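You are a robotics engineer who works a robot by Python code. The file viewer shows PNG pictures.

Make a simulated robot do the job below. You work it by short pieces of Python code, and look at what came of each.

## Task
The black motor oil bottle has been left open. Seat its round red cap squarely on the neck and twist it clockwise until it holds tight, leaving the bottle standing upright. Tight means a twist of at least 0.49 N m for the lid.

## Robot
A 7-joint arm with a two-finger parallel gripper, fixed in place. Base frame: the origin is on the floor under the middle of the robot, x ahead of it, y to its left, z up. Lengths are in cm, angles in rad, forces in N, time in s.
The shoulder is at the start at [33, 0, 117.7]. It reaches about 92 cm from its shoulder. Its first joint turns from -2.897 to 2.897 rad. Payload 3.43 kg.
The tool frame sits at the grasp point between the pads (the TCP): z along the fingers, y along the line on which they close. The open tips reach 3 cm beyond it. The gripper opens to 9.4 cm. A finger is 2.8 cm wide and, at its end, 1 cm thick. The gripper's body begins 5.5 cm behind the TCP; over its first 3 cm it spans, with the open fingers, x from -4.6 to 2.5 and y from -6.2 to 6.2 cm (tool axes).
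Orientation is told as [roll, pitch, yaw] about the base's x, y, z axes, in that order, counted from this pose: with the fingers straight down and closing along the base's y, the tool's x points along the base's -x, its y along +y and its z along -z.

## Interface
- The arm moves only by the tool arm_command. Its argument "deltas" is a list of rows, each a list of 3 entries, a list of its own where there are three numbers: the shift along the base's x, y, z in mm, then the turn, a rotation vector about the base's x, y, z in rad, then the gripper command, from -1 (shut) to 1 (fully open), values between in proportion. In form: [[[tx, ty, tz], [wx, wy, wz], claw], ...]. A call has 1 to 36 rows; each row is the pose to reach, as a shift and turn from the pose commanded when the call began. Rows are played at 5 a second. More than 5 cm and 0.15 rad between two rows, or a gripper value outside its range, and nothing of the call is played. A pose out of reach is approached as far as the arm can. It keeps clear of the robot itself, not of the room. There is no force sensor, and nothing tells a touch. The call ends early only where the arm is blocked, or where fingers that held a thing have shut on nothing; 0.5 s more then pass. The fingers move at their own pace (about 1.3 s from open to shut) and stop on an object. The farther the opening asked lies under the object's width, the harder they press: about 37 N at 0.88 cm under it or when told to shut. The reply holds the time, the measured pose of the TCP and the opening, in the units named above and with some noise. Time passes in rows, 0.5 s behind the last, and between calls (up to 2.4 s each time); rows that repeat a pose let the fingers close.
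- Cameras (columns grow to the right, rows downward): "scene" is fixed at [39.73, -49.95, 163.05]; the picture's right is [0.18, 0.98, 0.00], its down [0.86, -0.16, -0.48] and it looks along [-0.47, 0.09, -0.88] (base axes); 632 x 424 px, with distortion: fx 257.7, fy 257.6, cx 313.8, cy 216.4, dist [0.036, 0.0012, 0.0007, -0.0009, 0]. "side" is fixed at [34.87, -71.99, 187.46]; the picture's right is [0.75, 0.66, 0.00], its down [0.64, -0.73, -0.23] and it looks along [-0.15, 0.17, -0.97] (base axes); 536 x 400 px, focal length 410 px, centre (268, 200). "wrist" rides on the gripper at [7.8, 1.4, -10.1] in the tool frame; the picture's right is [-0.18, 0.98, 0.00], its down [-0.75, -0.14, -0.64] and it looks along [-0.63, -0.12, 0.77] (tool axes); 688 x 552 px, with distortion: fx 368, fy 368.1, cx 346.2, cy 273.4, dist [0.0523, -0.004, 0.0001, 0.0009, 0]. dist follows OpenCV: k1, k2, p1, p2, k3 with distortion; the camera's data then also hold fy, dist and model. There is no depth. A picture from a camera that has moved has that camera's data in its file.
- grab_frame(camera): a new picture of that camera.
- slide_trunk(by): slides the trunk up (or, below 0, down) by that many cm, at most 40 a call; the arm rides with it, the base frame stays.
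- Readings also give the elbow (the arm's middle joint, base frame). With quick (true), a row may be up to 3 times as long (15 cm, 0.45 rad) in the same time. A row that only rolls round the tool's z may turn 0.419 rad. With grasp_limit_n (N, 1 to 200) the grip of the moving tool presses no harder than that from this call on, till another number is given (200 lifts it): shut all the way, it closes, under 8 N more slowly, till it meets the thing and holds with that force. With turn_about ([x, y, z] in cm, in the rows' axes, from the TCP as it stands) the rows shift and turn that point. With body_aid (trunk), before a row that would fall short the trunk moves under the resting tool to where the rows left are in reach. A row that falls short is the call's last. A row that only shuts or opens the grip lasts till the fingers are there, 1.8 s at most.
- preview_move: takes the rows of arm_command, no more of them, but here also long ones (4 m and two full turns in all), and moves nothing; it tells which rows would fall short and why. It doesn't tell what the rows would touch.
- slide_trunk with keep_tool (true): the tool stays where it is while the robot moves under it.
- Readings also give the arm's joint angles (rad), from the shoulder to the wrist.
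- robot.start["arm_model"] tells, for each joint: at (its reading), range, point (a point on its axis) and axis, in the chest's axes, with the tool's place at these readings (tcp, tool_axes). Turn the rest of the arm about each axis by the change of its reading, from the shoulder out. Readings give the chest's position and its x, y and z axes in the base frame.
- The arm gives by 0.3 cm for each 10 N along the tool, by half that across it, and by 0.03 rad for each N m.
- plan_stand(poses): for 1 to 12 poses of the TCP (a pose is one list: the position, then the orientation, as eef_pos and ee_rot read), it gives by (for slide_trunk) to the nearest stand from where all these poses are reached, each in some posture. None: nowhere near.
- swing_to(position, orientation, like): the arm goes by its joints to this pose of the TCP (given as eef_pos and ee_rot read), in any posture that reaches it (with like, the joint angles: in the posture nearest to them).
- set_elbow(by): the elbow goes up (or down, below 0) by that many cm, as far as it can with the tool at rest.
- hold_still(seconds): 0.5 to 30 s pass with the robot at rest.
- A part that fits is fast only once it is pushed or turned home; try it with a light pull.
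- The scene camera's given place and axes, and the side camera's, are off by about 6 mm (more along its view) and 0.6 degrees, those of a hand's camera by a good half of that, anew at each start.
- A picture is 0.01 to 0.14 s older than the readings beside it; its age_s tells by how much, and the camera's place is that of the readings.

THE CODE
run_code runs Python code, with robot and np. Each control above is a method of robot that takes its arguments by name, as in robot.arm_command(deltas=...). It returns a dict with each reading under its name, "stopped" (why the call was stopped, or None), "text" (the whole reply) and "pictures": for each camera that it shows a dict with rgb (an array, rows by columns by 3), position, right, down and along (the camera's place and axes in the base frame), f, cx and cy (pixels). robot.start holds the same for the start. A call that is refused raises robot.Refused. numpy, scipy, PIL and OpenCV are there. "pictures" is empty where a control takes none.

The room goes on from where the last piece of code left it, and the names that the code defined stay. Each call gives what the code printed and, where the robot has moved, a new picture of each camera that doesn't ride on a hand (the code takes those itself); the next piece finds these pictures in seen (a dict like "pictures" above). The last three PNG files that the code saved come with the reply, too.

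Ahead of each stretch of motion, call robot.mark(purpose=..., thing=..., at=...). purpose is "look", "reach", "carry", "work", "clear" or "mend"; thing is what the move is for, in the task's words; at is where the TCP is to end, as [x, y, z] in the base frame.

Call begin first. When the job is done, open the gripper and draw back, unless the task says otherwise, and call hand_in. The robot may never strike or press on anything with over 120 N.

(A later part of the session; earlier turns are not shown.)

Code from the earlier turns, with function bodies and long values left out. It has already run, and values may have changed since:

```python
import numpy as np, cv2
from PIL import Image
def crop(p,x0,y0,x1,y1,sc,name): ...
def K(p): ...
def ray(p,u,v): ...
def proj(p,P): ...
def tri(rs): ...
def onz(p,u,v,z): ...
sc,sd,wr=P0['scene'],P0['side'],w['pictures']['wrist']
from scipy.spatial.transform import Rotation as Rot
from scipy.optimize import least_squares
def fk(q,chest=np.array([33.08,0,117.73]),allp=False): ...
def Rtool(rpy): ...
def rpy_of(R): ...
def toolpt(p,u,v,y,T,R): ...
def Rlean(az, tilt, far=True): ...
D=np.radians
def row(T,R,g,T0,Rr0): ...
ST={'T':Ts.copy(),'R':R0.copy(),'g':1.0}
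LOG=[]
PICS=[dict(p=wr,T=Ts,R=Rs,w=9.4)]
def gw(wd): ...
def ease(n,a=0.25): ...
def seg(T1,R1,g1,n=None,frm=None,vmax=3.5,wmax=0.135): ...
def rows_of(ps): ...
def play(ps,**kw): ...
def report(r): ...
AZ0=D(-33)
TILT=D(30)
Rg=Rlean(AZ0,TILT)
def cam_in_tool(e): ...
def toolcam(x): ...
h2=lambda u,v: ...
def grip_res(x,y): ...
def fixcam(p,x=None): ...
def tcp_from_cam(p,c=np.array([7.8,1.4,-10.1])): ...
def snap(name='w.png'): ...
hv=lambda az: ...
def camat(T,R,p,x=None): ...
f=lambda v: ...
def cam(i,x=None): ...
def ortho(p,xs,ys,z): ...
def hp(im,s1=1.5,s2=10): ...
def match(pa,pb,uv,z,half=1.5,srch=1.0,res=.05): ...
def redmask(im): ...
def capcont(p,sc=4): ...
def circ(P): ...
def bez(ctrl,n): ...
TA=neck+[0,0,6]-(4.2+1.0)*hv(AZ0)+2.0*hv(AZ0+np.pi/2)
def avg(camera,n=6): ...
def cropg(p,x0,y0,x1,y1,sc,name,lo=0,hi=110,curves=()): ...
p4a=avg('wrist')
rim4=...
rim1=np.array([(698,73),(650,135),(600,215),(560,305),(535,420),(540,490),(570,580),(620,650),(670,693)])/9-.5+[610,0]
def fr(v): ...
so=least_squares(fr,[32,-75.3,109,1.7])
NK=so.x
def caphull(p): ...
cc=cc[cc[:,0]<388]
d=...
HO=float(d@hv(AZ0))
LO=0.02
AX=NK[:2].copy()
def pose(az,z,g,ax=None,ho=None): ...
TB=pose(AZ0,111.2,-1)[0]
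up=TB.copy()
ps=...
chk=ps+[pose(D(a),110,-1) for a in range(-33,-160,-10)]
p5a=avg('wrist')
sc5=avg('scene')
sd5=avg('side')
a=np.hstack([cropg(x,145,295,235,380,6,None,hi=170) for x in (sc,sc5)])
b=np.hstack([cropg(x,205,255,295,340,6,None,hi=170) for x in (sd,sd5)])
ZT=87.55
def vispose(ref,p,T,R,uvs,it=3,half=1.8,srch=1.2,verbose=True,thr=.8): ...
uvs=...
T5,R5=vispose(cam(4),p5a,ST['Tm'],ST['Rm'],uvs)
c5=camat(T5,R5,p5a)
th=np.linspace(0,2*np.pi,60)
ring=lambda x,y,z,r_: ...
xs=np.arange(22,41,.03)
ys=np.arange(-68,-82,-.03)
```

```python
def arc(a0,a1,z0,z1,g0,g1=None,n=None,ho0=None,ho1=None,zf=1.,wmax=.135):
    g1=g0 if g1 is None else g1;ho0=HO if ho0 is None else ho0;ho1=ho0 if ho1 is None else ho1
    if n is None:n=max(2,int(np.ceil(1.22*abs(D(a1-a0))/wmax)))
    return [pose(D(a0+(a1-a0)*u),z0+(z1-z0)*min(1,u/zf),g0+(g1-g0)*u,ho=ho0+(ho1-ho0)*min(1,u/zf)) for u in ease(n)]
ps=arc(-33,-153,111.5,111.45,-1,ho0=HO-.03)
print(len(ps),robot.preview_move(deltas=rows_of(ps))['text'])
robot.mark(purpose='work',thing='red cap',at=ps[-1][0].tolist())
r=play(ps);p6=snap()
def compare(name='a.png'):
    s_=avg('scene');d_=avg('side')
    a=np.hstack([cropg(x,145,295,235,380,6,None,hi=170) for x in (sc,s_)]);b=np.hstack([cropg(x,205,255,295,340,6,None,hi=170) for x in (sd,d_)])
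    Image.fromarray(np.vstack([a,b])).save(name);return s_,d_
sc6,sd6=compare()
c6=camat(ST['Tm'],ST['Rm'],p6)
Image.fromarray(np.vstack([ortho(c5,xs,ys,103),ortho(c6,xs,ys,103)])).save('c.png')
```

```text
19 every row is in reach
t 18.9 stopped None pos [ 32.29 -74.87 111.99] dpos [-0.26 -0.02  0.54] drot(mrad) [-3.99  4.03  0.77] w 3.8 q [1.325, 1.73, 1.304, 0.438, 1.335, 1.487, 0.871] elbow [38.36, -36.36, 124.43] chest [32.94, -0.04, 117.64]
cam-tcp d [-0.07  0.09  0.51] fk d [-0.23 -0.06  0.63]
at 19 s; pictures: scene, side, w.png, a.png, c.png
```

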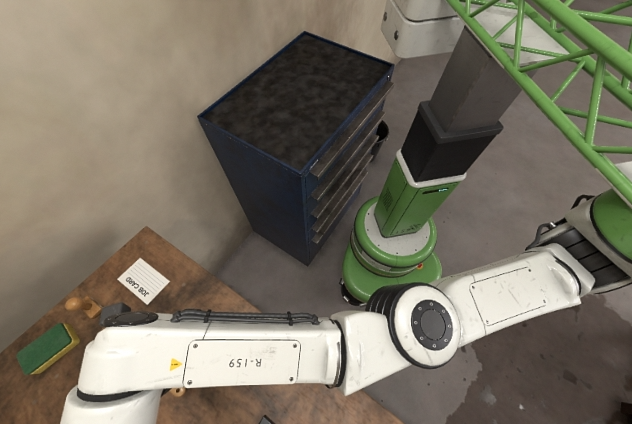

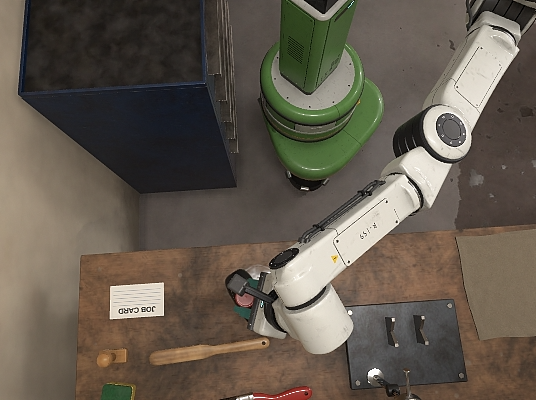

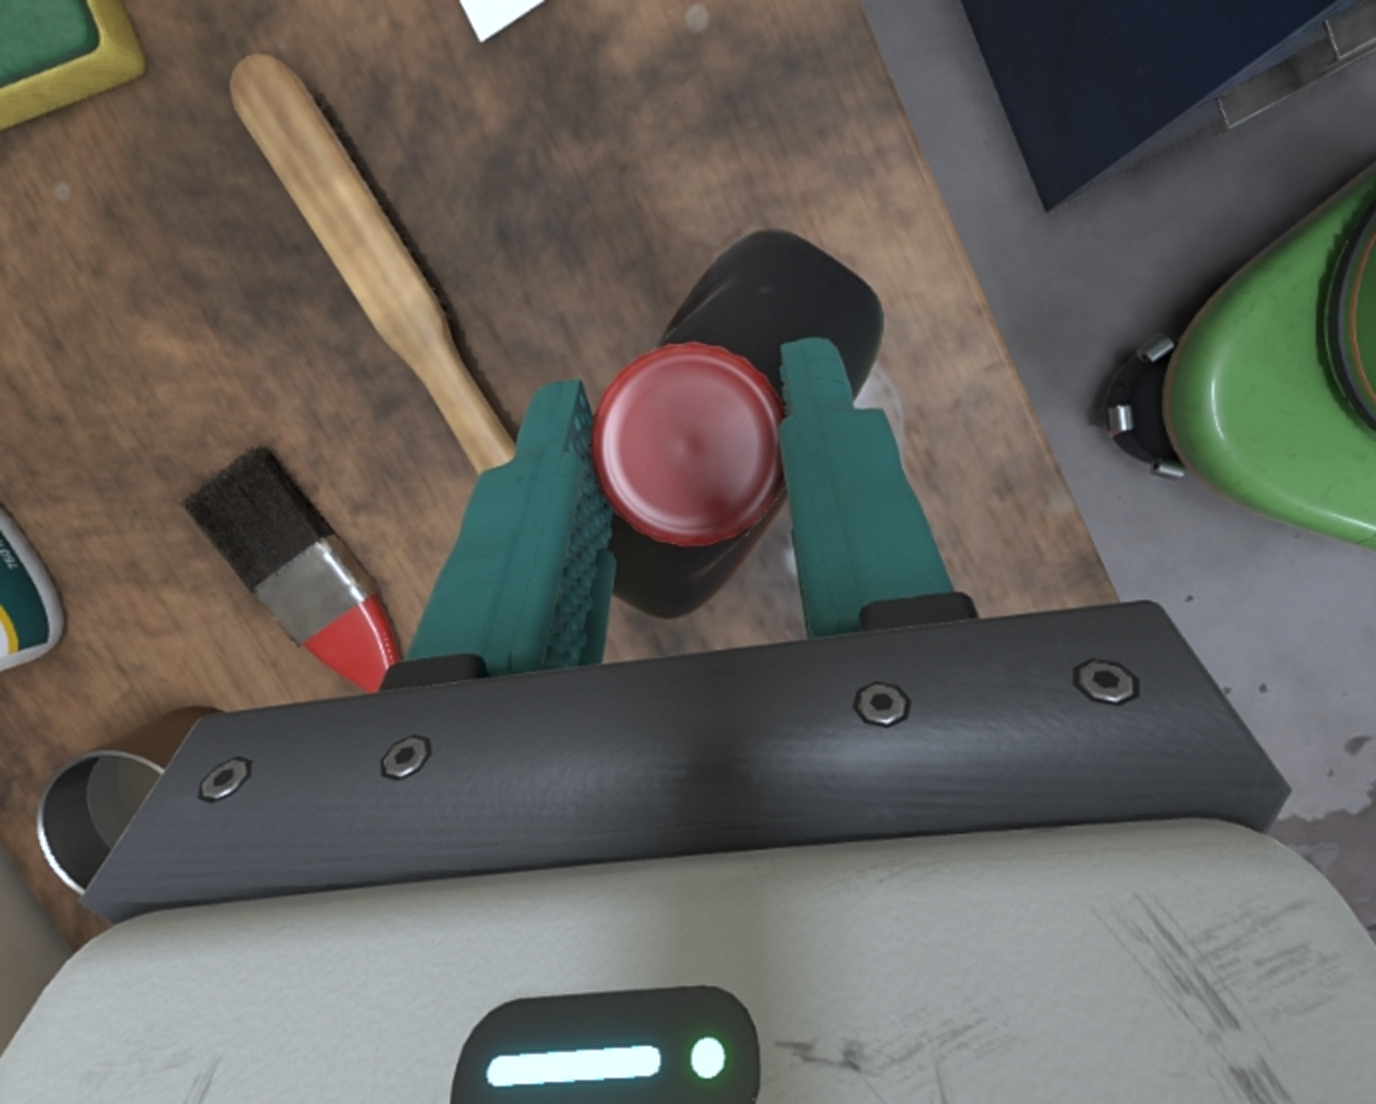

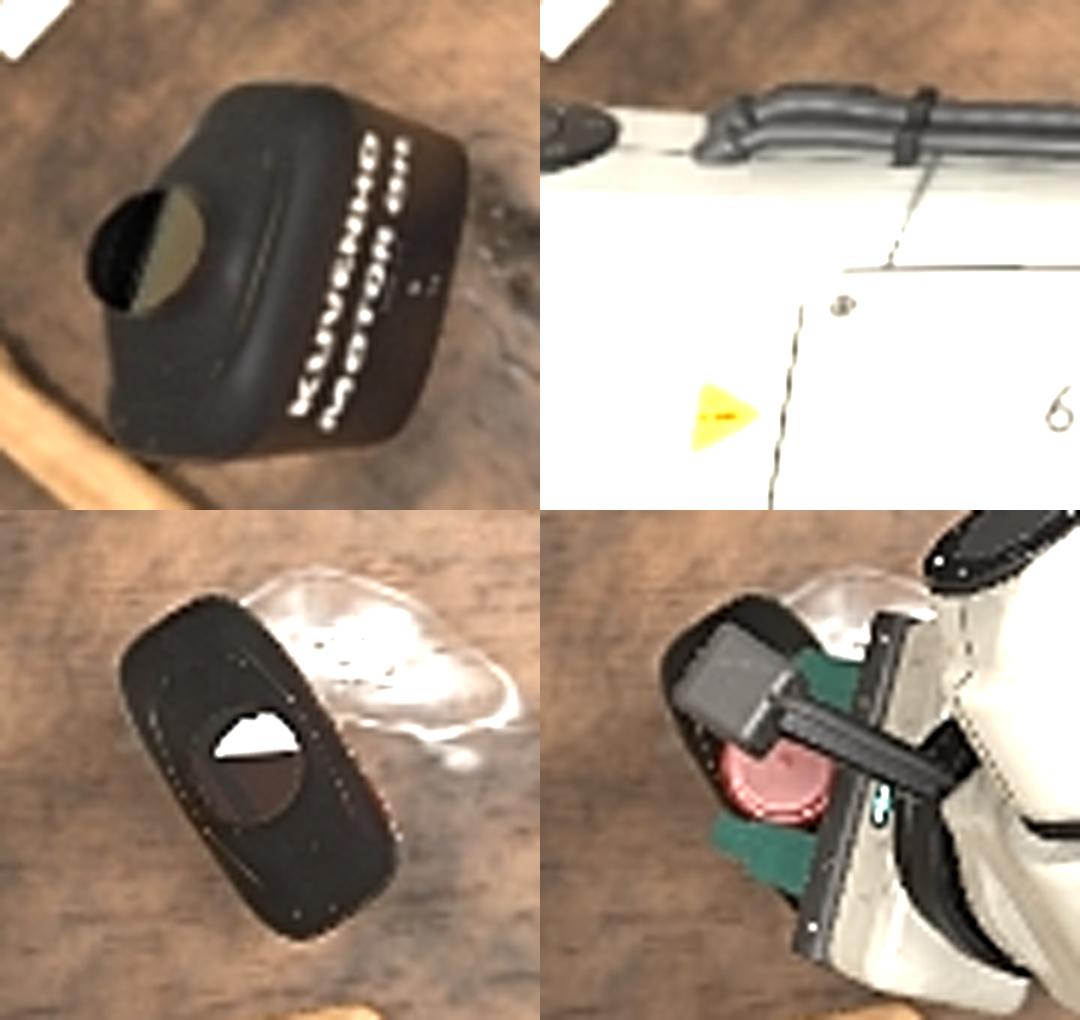

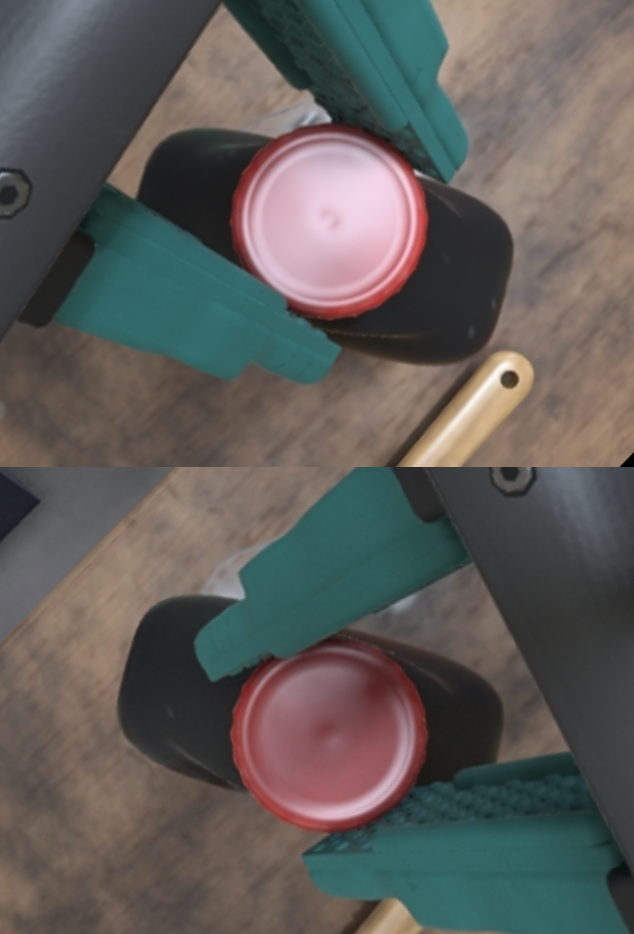

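```python
p6a=avg('wrist');PICS[6]['p']=p6a
uvs6=[(220,70),(270,60),(320,50),(380,50),(250,120),(300,110),(270,160),(420,70),(90,100),(120,150),(160,190),(70,160),(200,230),(470,180),(495,250)]
T6,R6=vispose(c5,p6a,ST['Tm'],ST['Rm'],uvs6);print(T6,T6-ST['T'],Rot.from_matrix(R6@ST['R'].T).as_rotvec()*1000)
def capfit(p,T,R,dz=1.78):
    c=camat(T,R,p);cc=caphull(p)
    if ST['w']<4.3: cc=cc[cc[:,0]<388]
    P=np.array([onz(c,*uv,T[2]-dz) for uv in cc]);return circ(P)
print(capfit(p4a,TA,Rg),capfit(p5a,T5,R5),capfit(p6a,T6,R6))
Image.fromarray(np.hstack([cropg(x,280,155,410,290,5,None,hi=255) for x in (p5a,p6a)])).save('b.png')
```

```text
n 6 med res 0.02017484671094394
[ 32.77 -74.71 111.91] [0.21 0.14 0.46] [-8.29 12.77  3.26]
(array([ 29.57, -71.37]), np.float64(1.961), np.float64(0.018)) (array([ 31.63, -75.36]), np.float64(1.97), np.float64(0.026)) (array([ 31.79, -75.25]), np.float64(1.982), np.float64(0.013))
at 19 s; pictures: b.png
```

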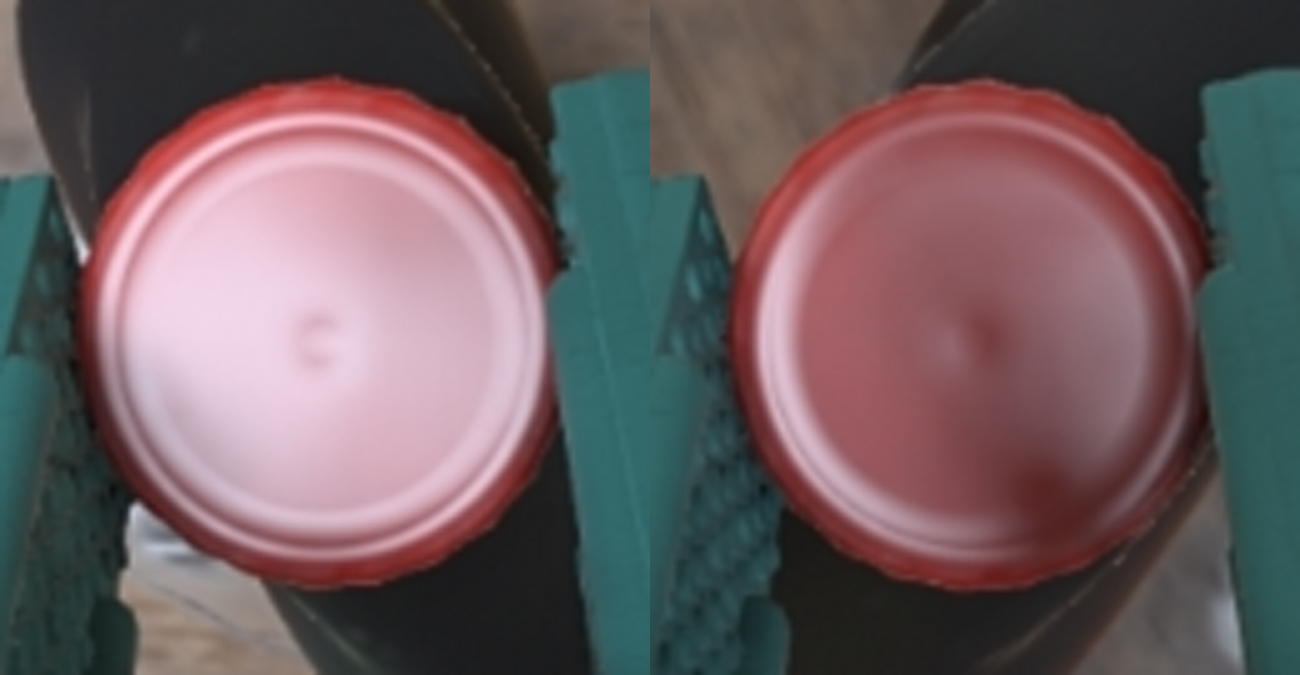

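```python
GO=gw(5.6)
ps=[pose(D(-153),111.85,-1),pose(D(-153),111.85,GO)]+arc(-153,-33,111.85,111.9,GO)
print(len(ps),robot.preview_move(deltas=rows_of(ps))['text'])
robot.mark(purpose='reach',thing='red cap',at=ps[-1][0].tolist())
r=play(ps);p7=snap()
sc7,sd7=compare()
p7a=avg('wrist');PICS[7]['p']=p7a
T7,R7=vispose(cam(4),p7a,ST['Tm'],ST['Rm'],uvs);print(T7,T7-ST['T'],Rot.from_matrix(R7@ST['R'].T).as_rotvec()*1000)
print(capfit(p7a,T7,R7))
Image.fromarray(np.hstack([cropg(x,280,155,410,290,5,None,hi=255) for x in (p5a,p7a)])).save('b.png')
```

```text
21 every row is in reach
t 23.7 stopped None pos [ 30.57 -74.74 111.83] dpos [-0.09  0.03 -0.07] drot(mrad) [-0.05  3.12  3.37] w 5.6 q [1.527, 1.677, 1.48, 0.588, 2.108, 1.679, -1.48] elbow [30.57, -37.18, 121.83] chest [33.07, 0.05, 117.72]
cam-tcp d [0.01 0.03 0.09] fk d [ 0.06  0.03 -0.02]
n 18 med res 0.037001530666827875
[ 30.71 -74.76 111.92] [0.05 0.01 0.02] [0.64 4.51 4.36]
(array([ 31.63, -75.36]), np.float64(1.979), np.float64(0.014))
at 24 s; pictures: scene, side, w.png, a.png, b.png
```

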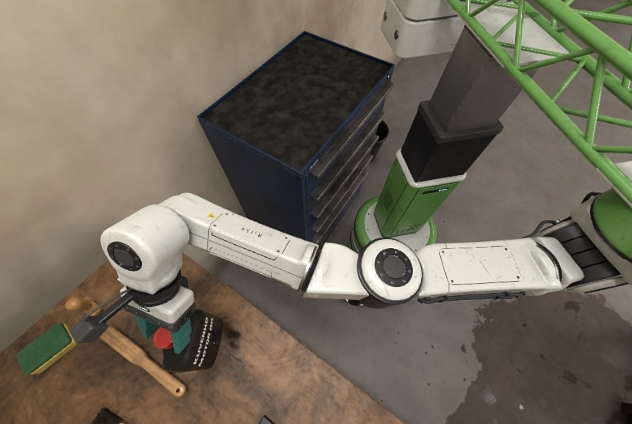

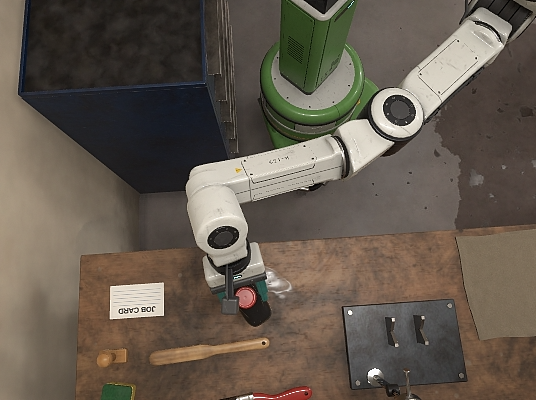

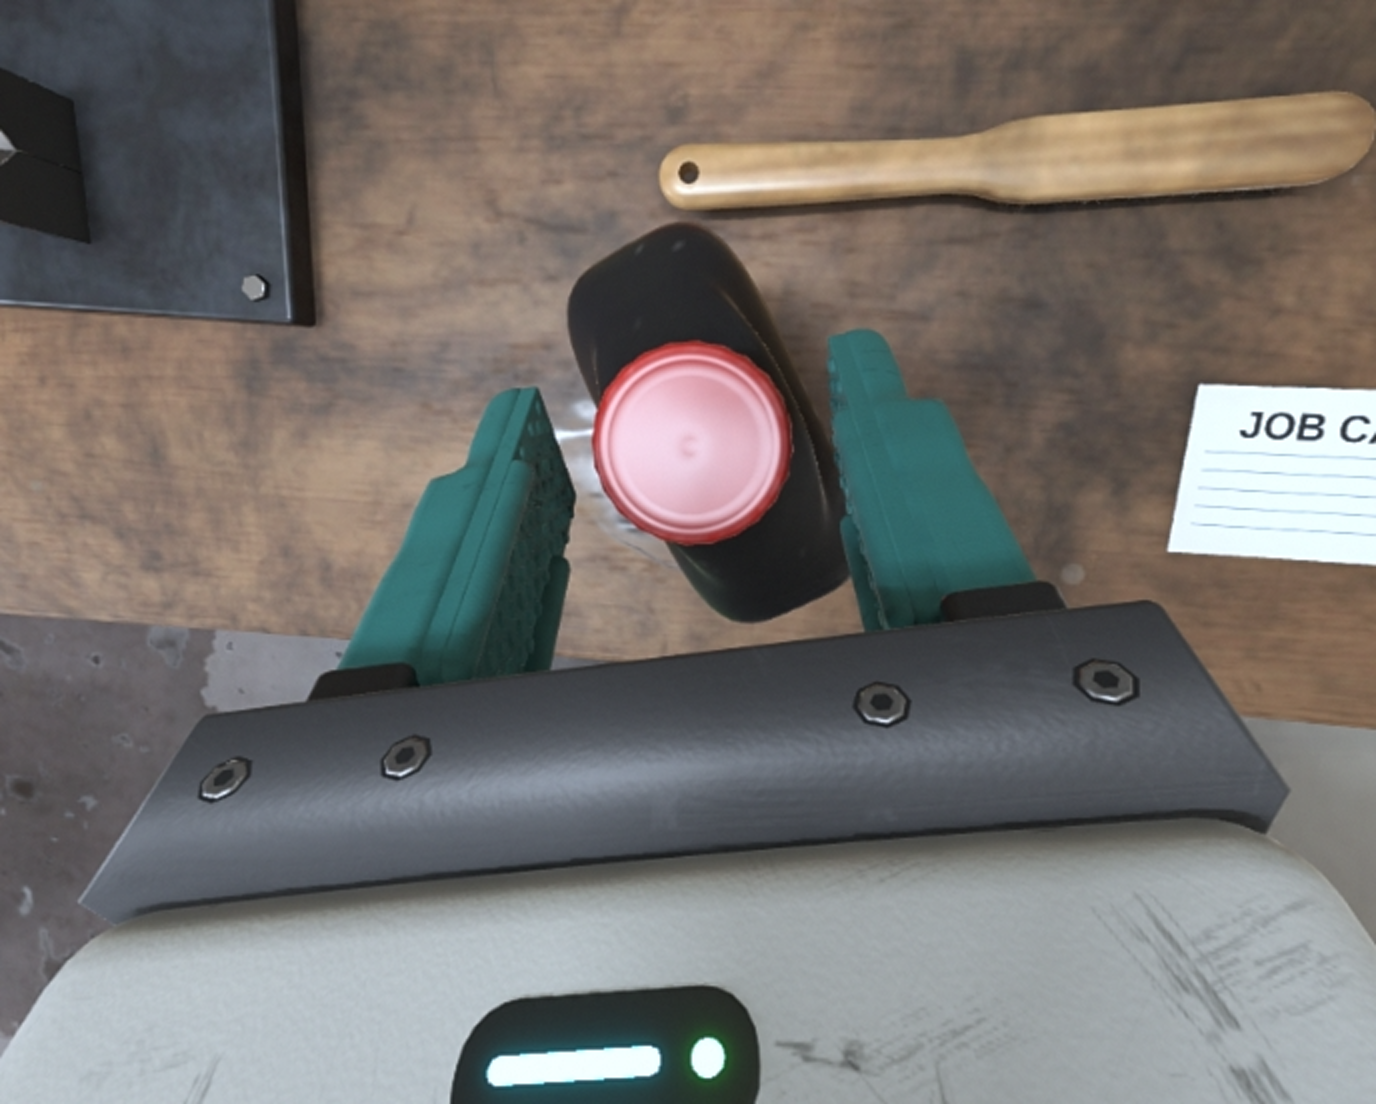

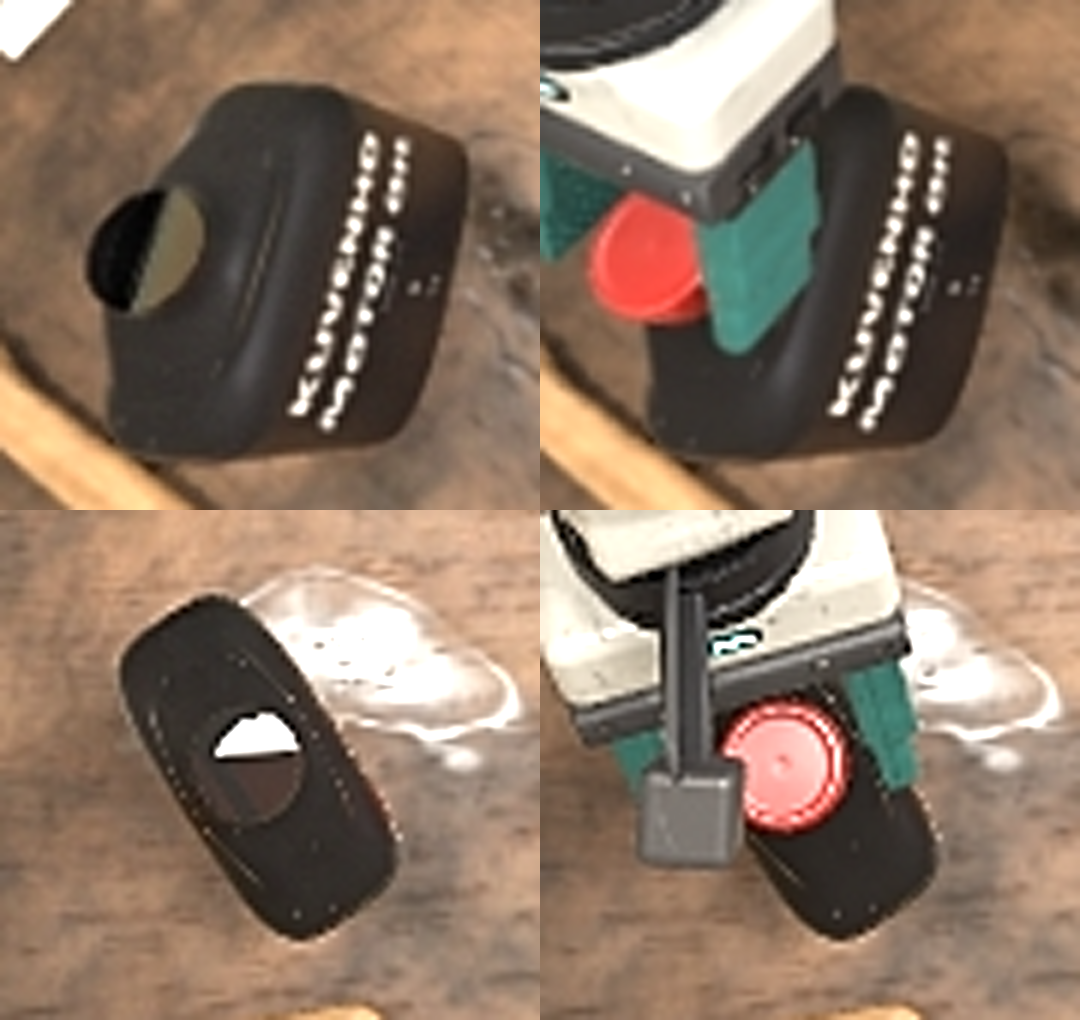

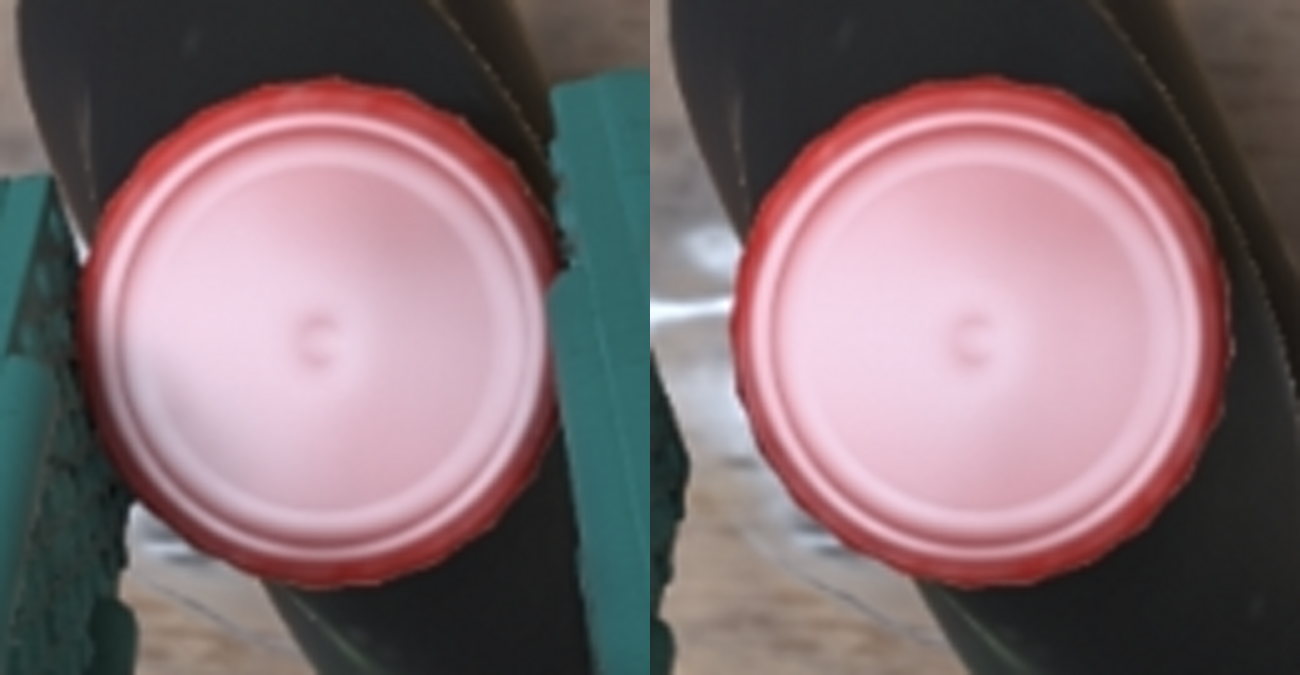

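```python
ps=[pose(D(-33),111.9,-1)]+arc(-33,-118,111.7,111.25,-1,ho0=HO,ho1=HO-.03,zf=.25)
print(len(ps),robot.preview_move(deltas=rows_of(ps+[pose(D(-153),111.2,-1)]))['text'])
robot.mark(purpose='work',thing='red cap',at=ps[-1][0].tolist())
r=play(ps);p8=snap()
o7=ortho(camat(T7,R7,p7a),xs,ys,103)
def botview(p,name='c.png'):
    o=ortho(camat(np.r_[ST['T'][:2],ST['Tm'][2]],ST['Rm'],p),xs,ys,103)
    Image.fromarray(np.vstack([np.hstack([o7,o]),np.hstack([(o7//2+o//2),cv2.resize(cropg(p,255,156,435,289,4,None,hi=255),(o.shape[1],o.shape[0]))])])).save(name)
botview(avg('wrist'))
```

```text
15 every row is in reach
t 27.8 stopped None pos [ 31.91 -74.39 111.8 ] dpos [-0.18  0.01  0.55] drot(mrad) [-3.5  13.55  2.85] w 3.85 q [1.07, 1.583, 1.239, 1.164, 1.768, 1.353, -0.159] elbow [47.79, -34.23, 119.59] chest [33.02, 0.02, 117.74]
cam-tcp d [-0.12  0.17  0.52] fk d [-0.15 -0.05  0.54]
at 28 s; pictures: scene, side, w.png, c.png
```

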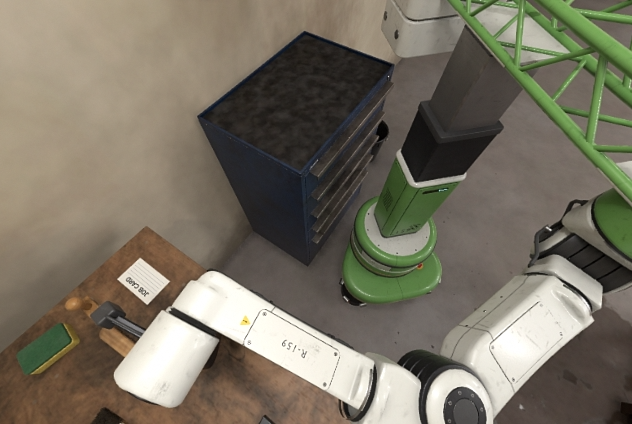

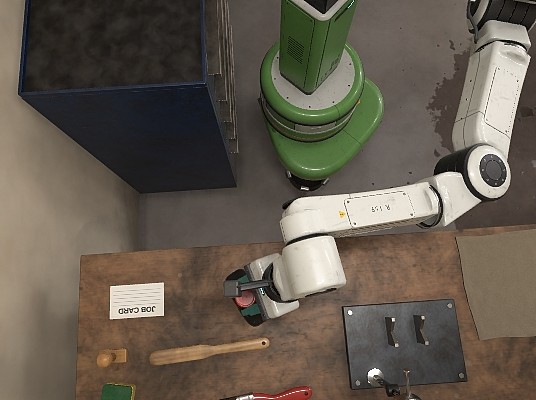

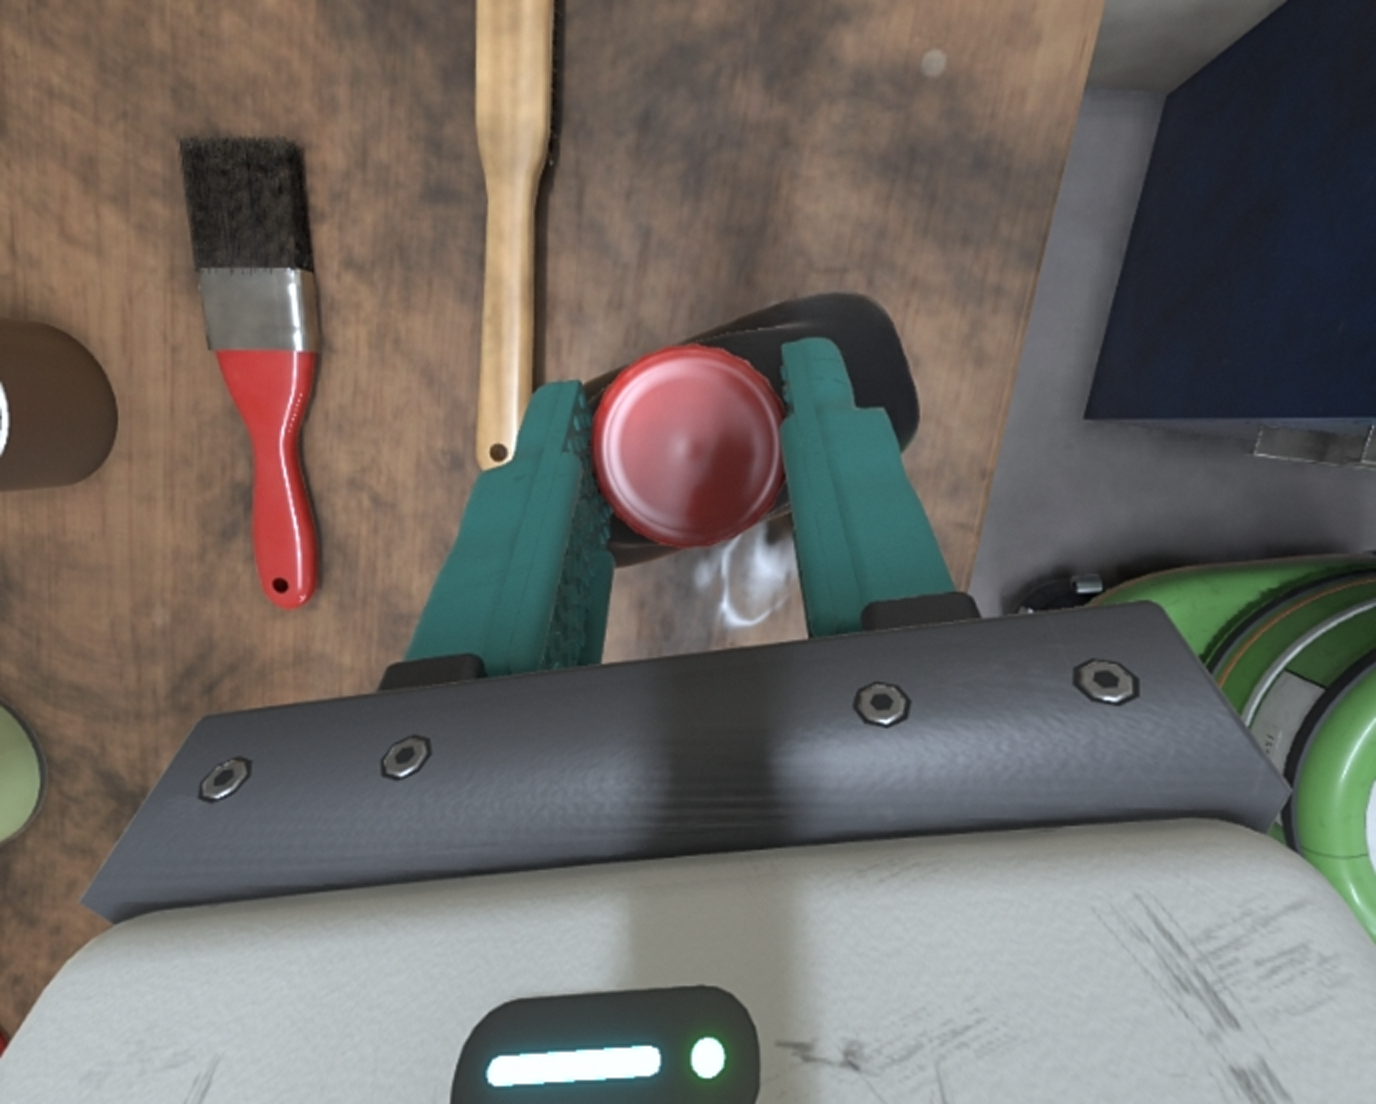

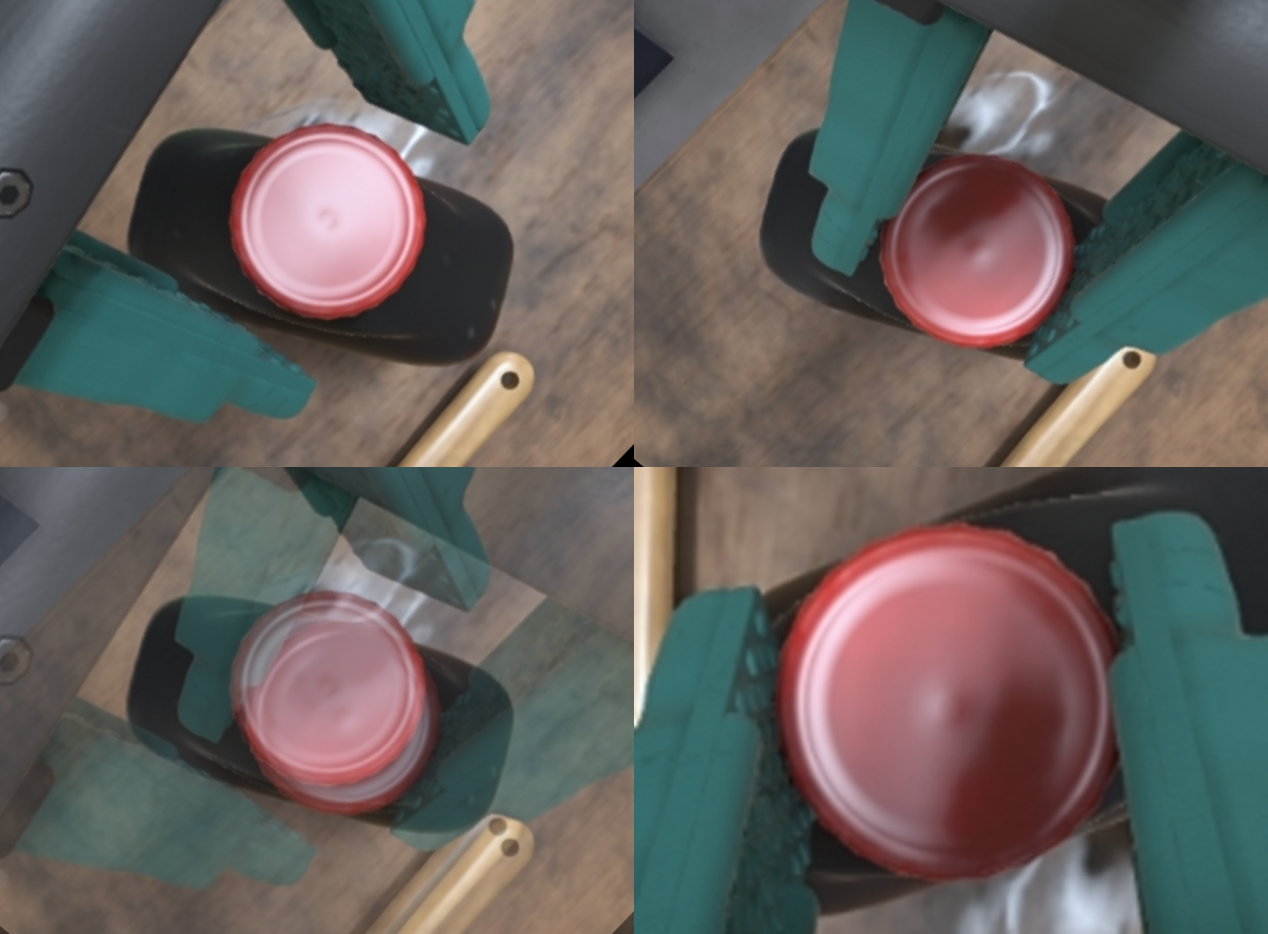

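```python
def tw():
    e=Rot.from_matrix(ST['Rm']@ST['R'].T).as_rotvec()*1000
    rr=LOG[-1][0];A=fk(rr['joint angles'])[1];A=np.array(rr['chest axes']).T@A
    e2=Rot.from_matrix(A@ST['R'].T).as_rotvec()*1000
    e3=Rot.from_matrix(tcp_from_cam(PICS[-1]['p'])[1]@ST['R'].T).as_rotvec()*1000
    print('base',e,e2,e3,'tool',ST['R'].T@e,ST['R'].T@e2,ST['R'].T@e3)
tw()
ps=arc(-118,-153,111.25,111.15,-1,ho0=HO-.03)
robot.mark(purpose='work',thing='red cap',at=ps[-1][0].tolist())
r=play(ps);p9=snap();tw();botview(avg('wrist'))
```

```text
base [-3.5  13.55  2.85] [-2.27 12.95  2.36] [-2.88 15.1   1.84] tool [-7.52  9.45 -7.63] [-7.8   8.08 -7.23] [-9.45  9.63 -7.58]
t 29.4 stopped None pos [ 32.52 -74.81 111.71] dpos [-0.03  0.04  0.56] drot(mrad) [ 3.22 14.48  3.21] w 3.85 q [1.328, 1.688, 1.134, 0.456, 1.499, 1.525, 0.853] elbow [38.78, -36.33, 123.62] chest [33.04, 0.03, 117.73]
cam-tcp d [-0.25  0.12  0.63] fk d [-0.17  0.03  0.7 ]
base [ 3.22 14.48  3.21] [ 1.26 14.16  3.93] [ 4.79 15.14  3.79] tool [-6.58 11.44 -7.5 ] [-4.57 12.04 -7.18] [-7.76 11.32 -8.85]
at 29 s; pictures: scene, side, w.png, c.png
```

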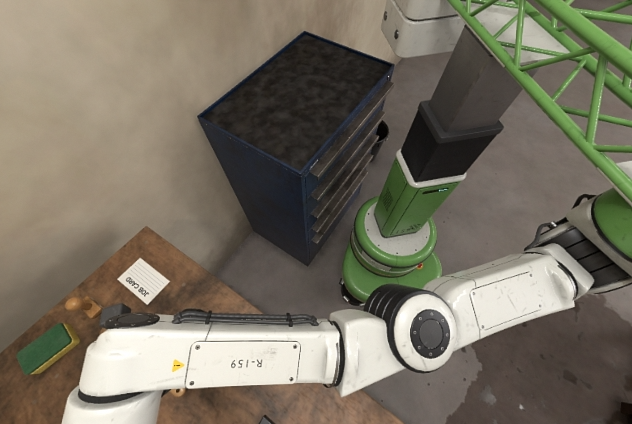

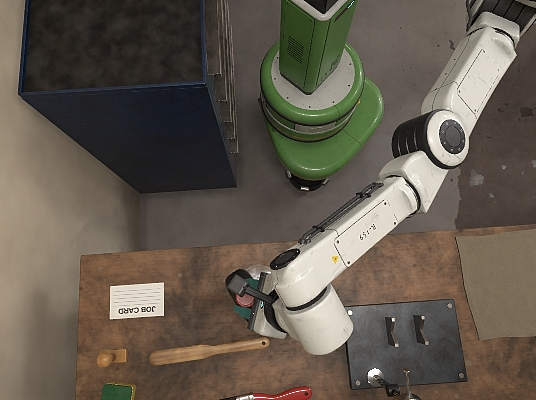

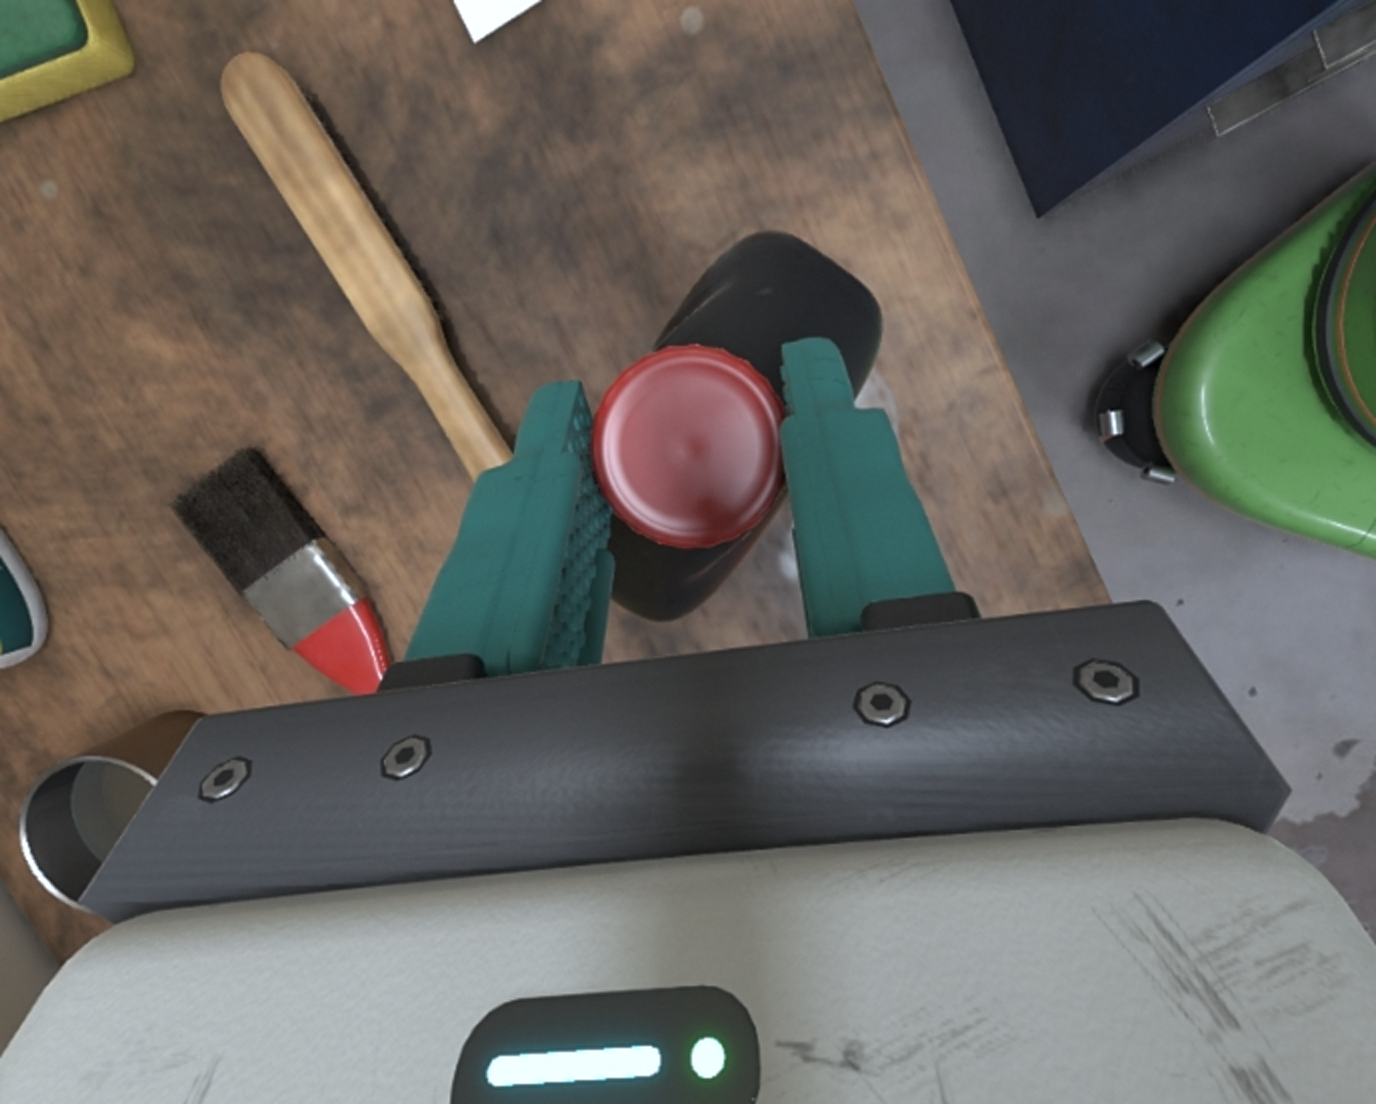

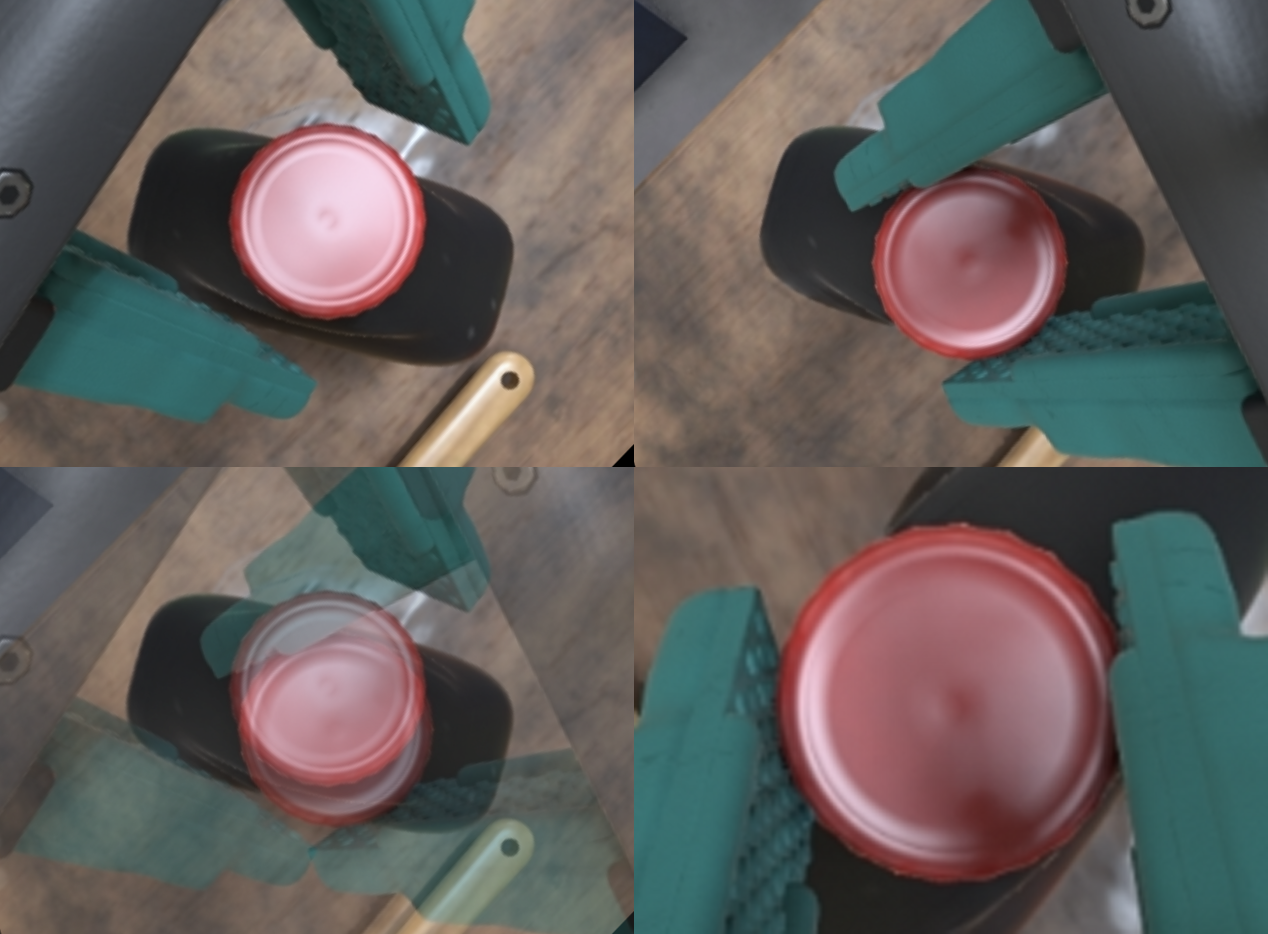

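```python
ps=[pose(D(-153),111.72,-1),pose(D(-153),111.72,GO)]+arc(-153,-33,111.72,111.75,GO)
print(len(ps),robot.preview_move(deltas=rows_of(ps))['text'])
robot.mark(purpose='reach',thing='red cap',at=ps[-1][0].tolist())
r=play(ps);p10=snap();tw()
p10a=avg('wrist');PICS[-1]['p']=p10a
T10,R10=vispose(cam(4),p10a,ST['Tm'],ST['Rm'],uvs);cf=capfit(p10a,T10,R10);print(T10,cf)
assert r['stopped'] is None and np.linalg.norm(cf[0]-AX)<0.15
ps=[pose(D(-33),111.75,-1)]+arc(-33,-73,111.5,110.95,-1,ho0=HO,ho1=HO-.03,zf=.35)
robot.mark(purpose='work',thing='red cap',at=ps[-1][0].tolist())
r=play(ps);p11=snap();tw();p11a=avg('wrist');botview(p11a)
```

```text
21 every row is in reach
t 34.4 stopped None pos [ 30.58 -74.9  111.73] dpos [-0.08 -0.13 -0.02] drot(mrad) [-2.04  3.22  1.37] w 5.61 q [1.52, 1.679, 1.496, 0.604, 2.096, 1.674, -1.492] elbow [30.87, -36.98, 121.79] chest [33.07, 0.02, 117.7]
cam-tcp d [-0.17  0.13 -0.09] fk d [ 0.01 -0.05  0.03]
base [-2.04  3.22  1.37] [-1.71  2.64  2.2 ] [-0.22  2.3   2.66] tool [-2.32 -1.59 -2.92] [-1.39 -1.28 -3.34] [ 0.08 -1.81 -3.02]
n 18 med res 0.03835280736382174
[ 30.69 -74.8  111.76] (array([ 31.6 , -75.41]), np.float64(1.985), np.float64(0.011))
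t 37.0 stopped None pos [ 31.12 -74.38 111.68] dpos [-0.15 -0.05  0.73] drot(mrad) [-2.55  0.11  9.  ] w 3.85 q [1.173, 1.613, 1.368, 1.194, 2.072, 1.524, -1.065] elbow [43.76, -35.28, 120.04] chest [33.04, 0.05, 117.75]
cam-tcp d [-0.25  0.2   0.74] fk d [-0.15  0.06  0.81]
base [-2.55  0.11  9.  ] [-3.06 -1.19  8.91] [-2.78 -0.89  8.23] tool [ 3.76  2.41 -8.22] [ 4.67  3.27 -7.6 ] [ 4.15  2.92 -7.11]
at 37 s; pictures: scene, side, w.png, c.png
```

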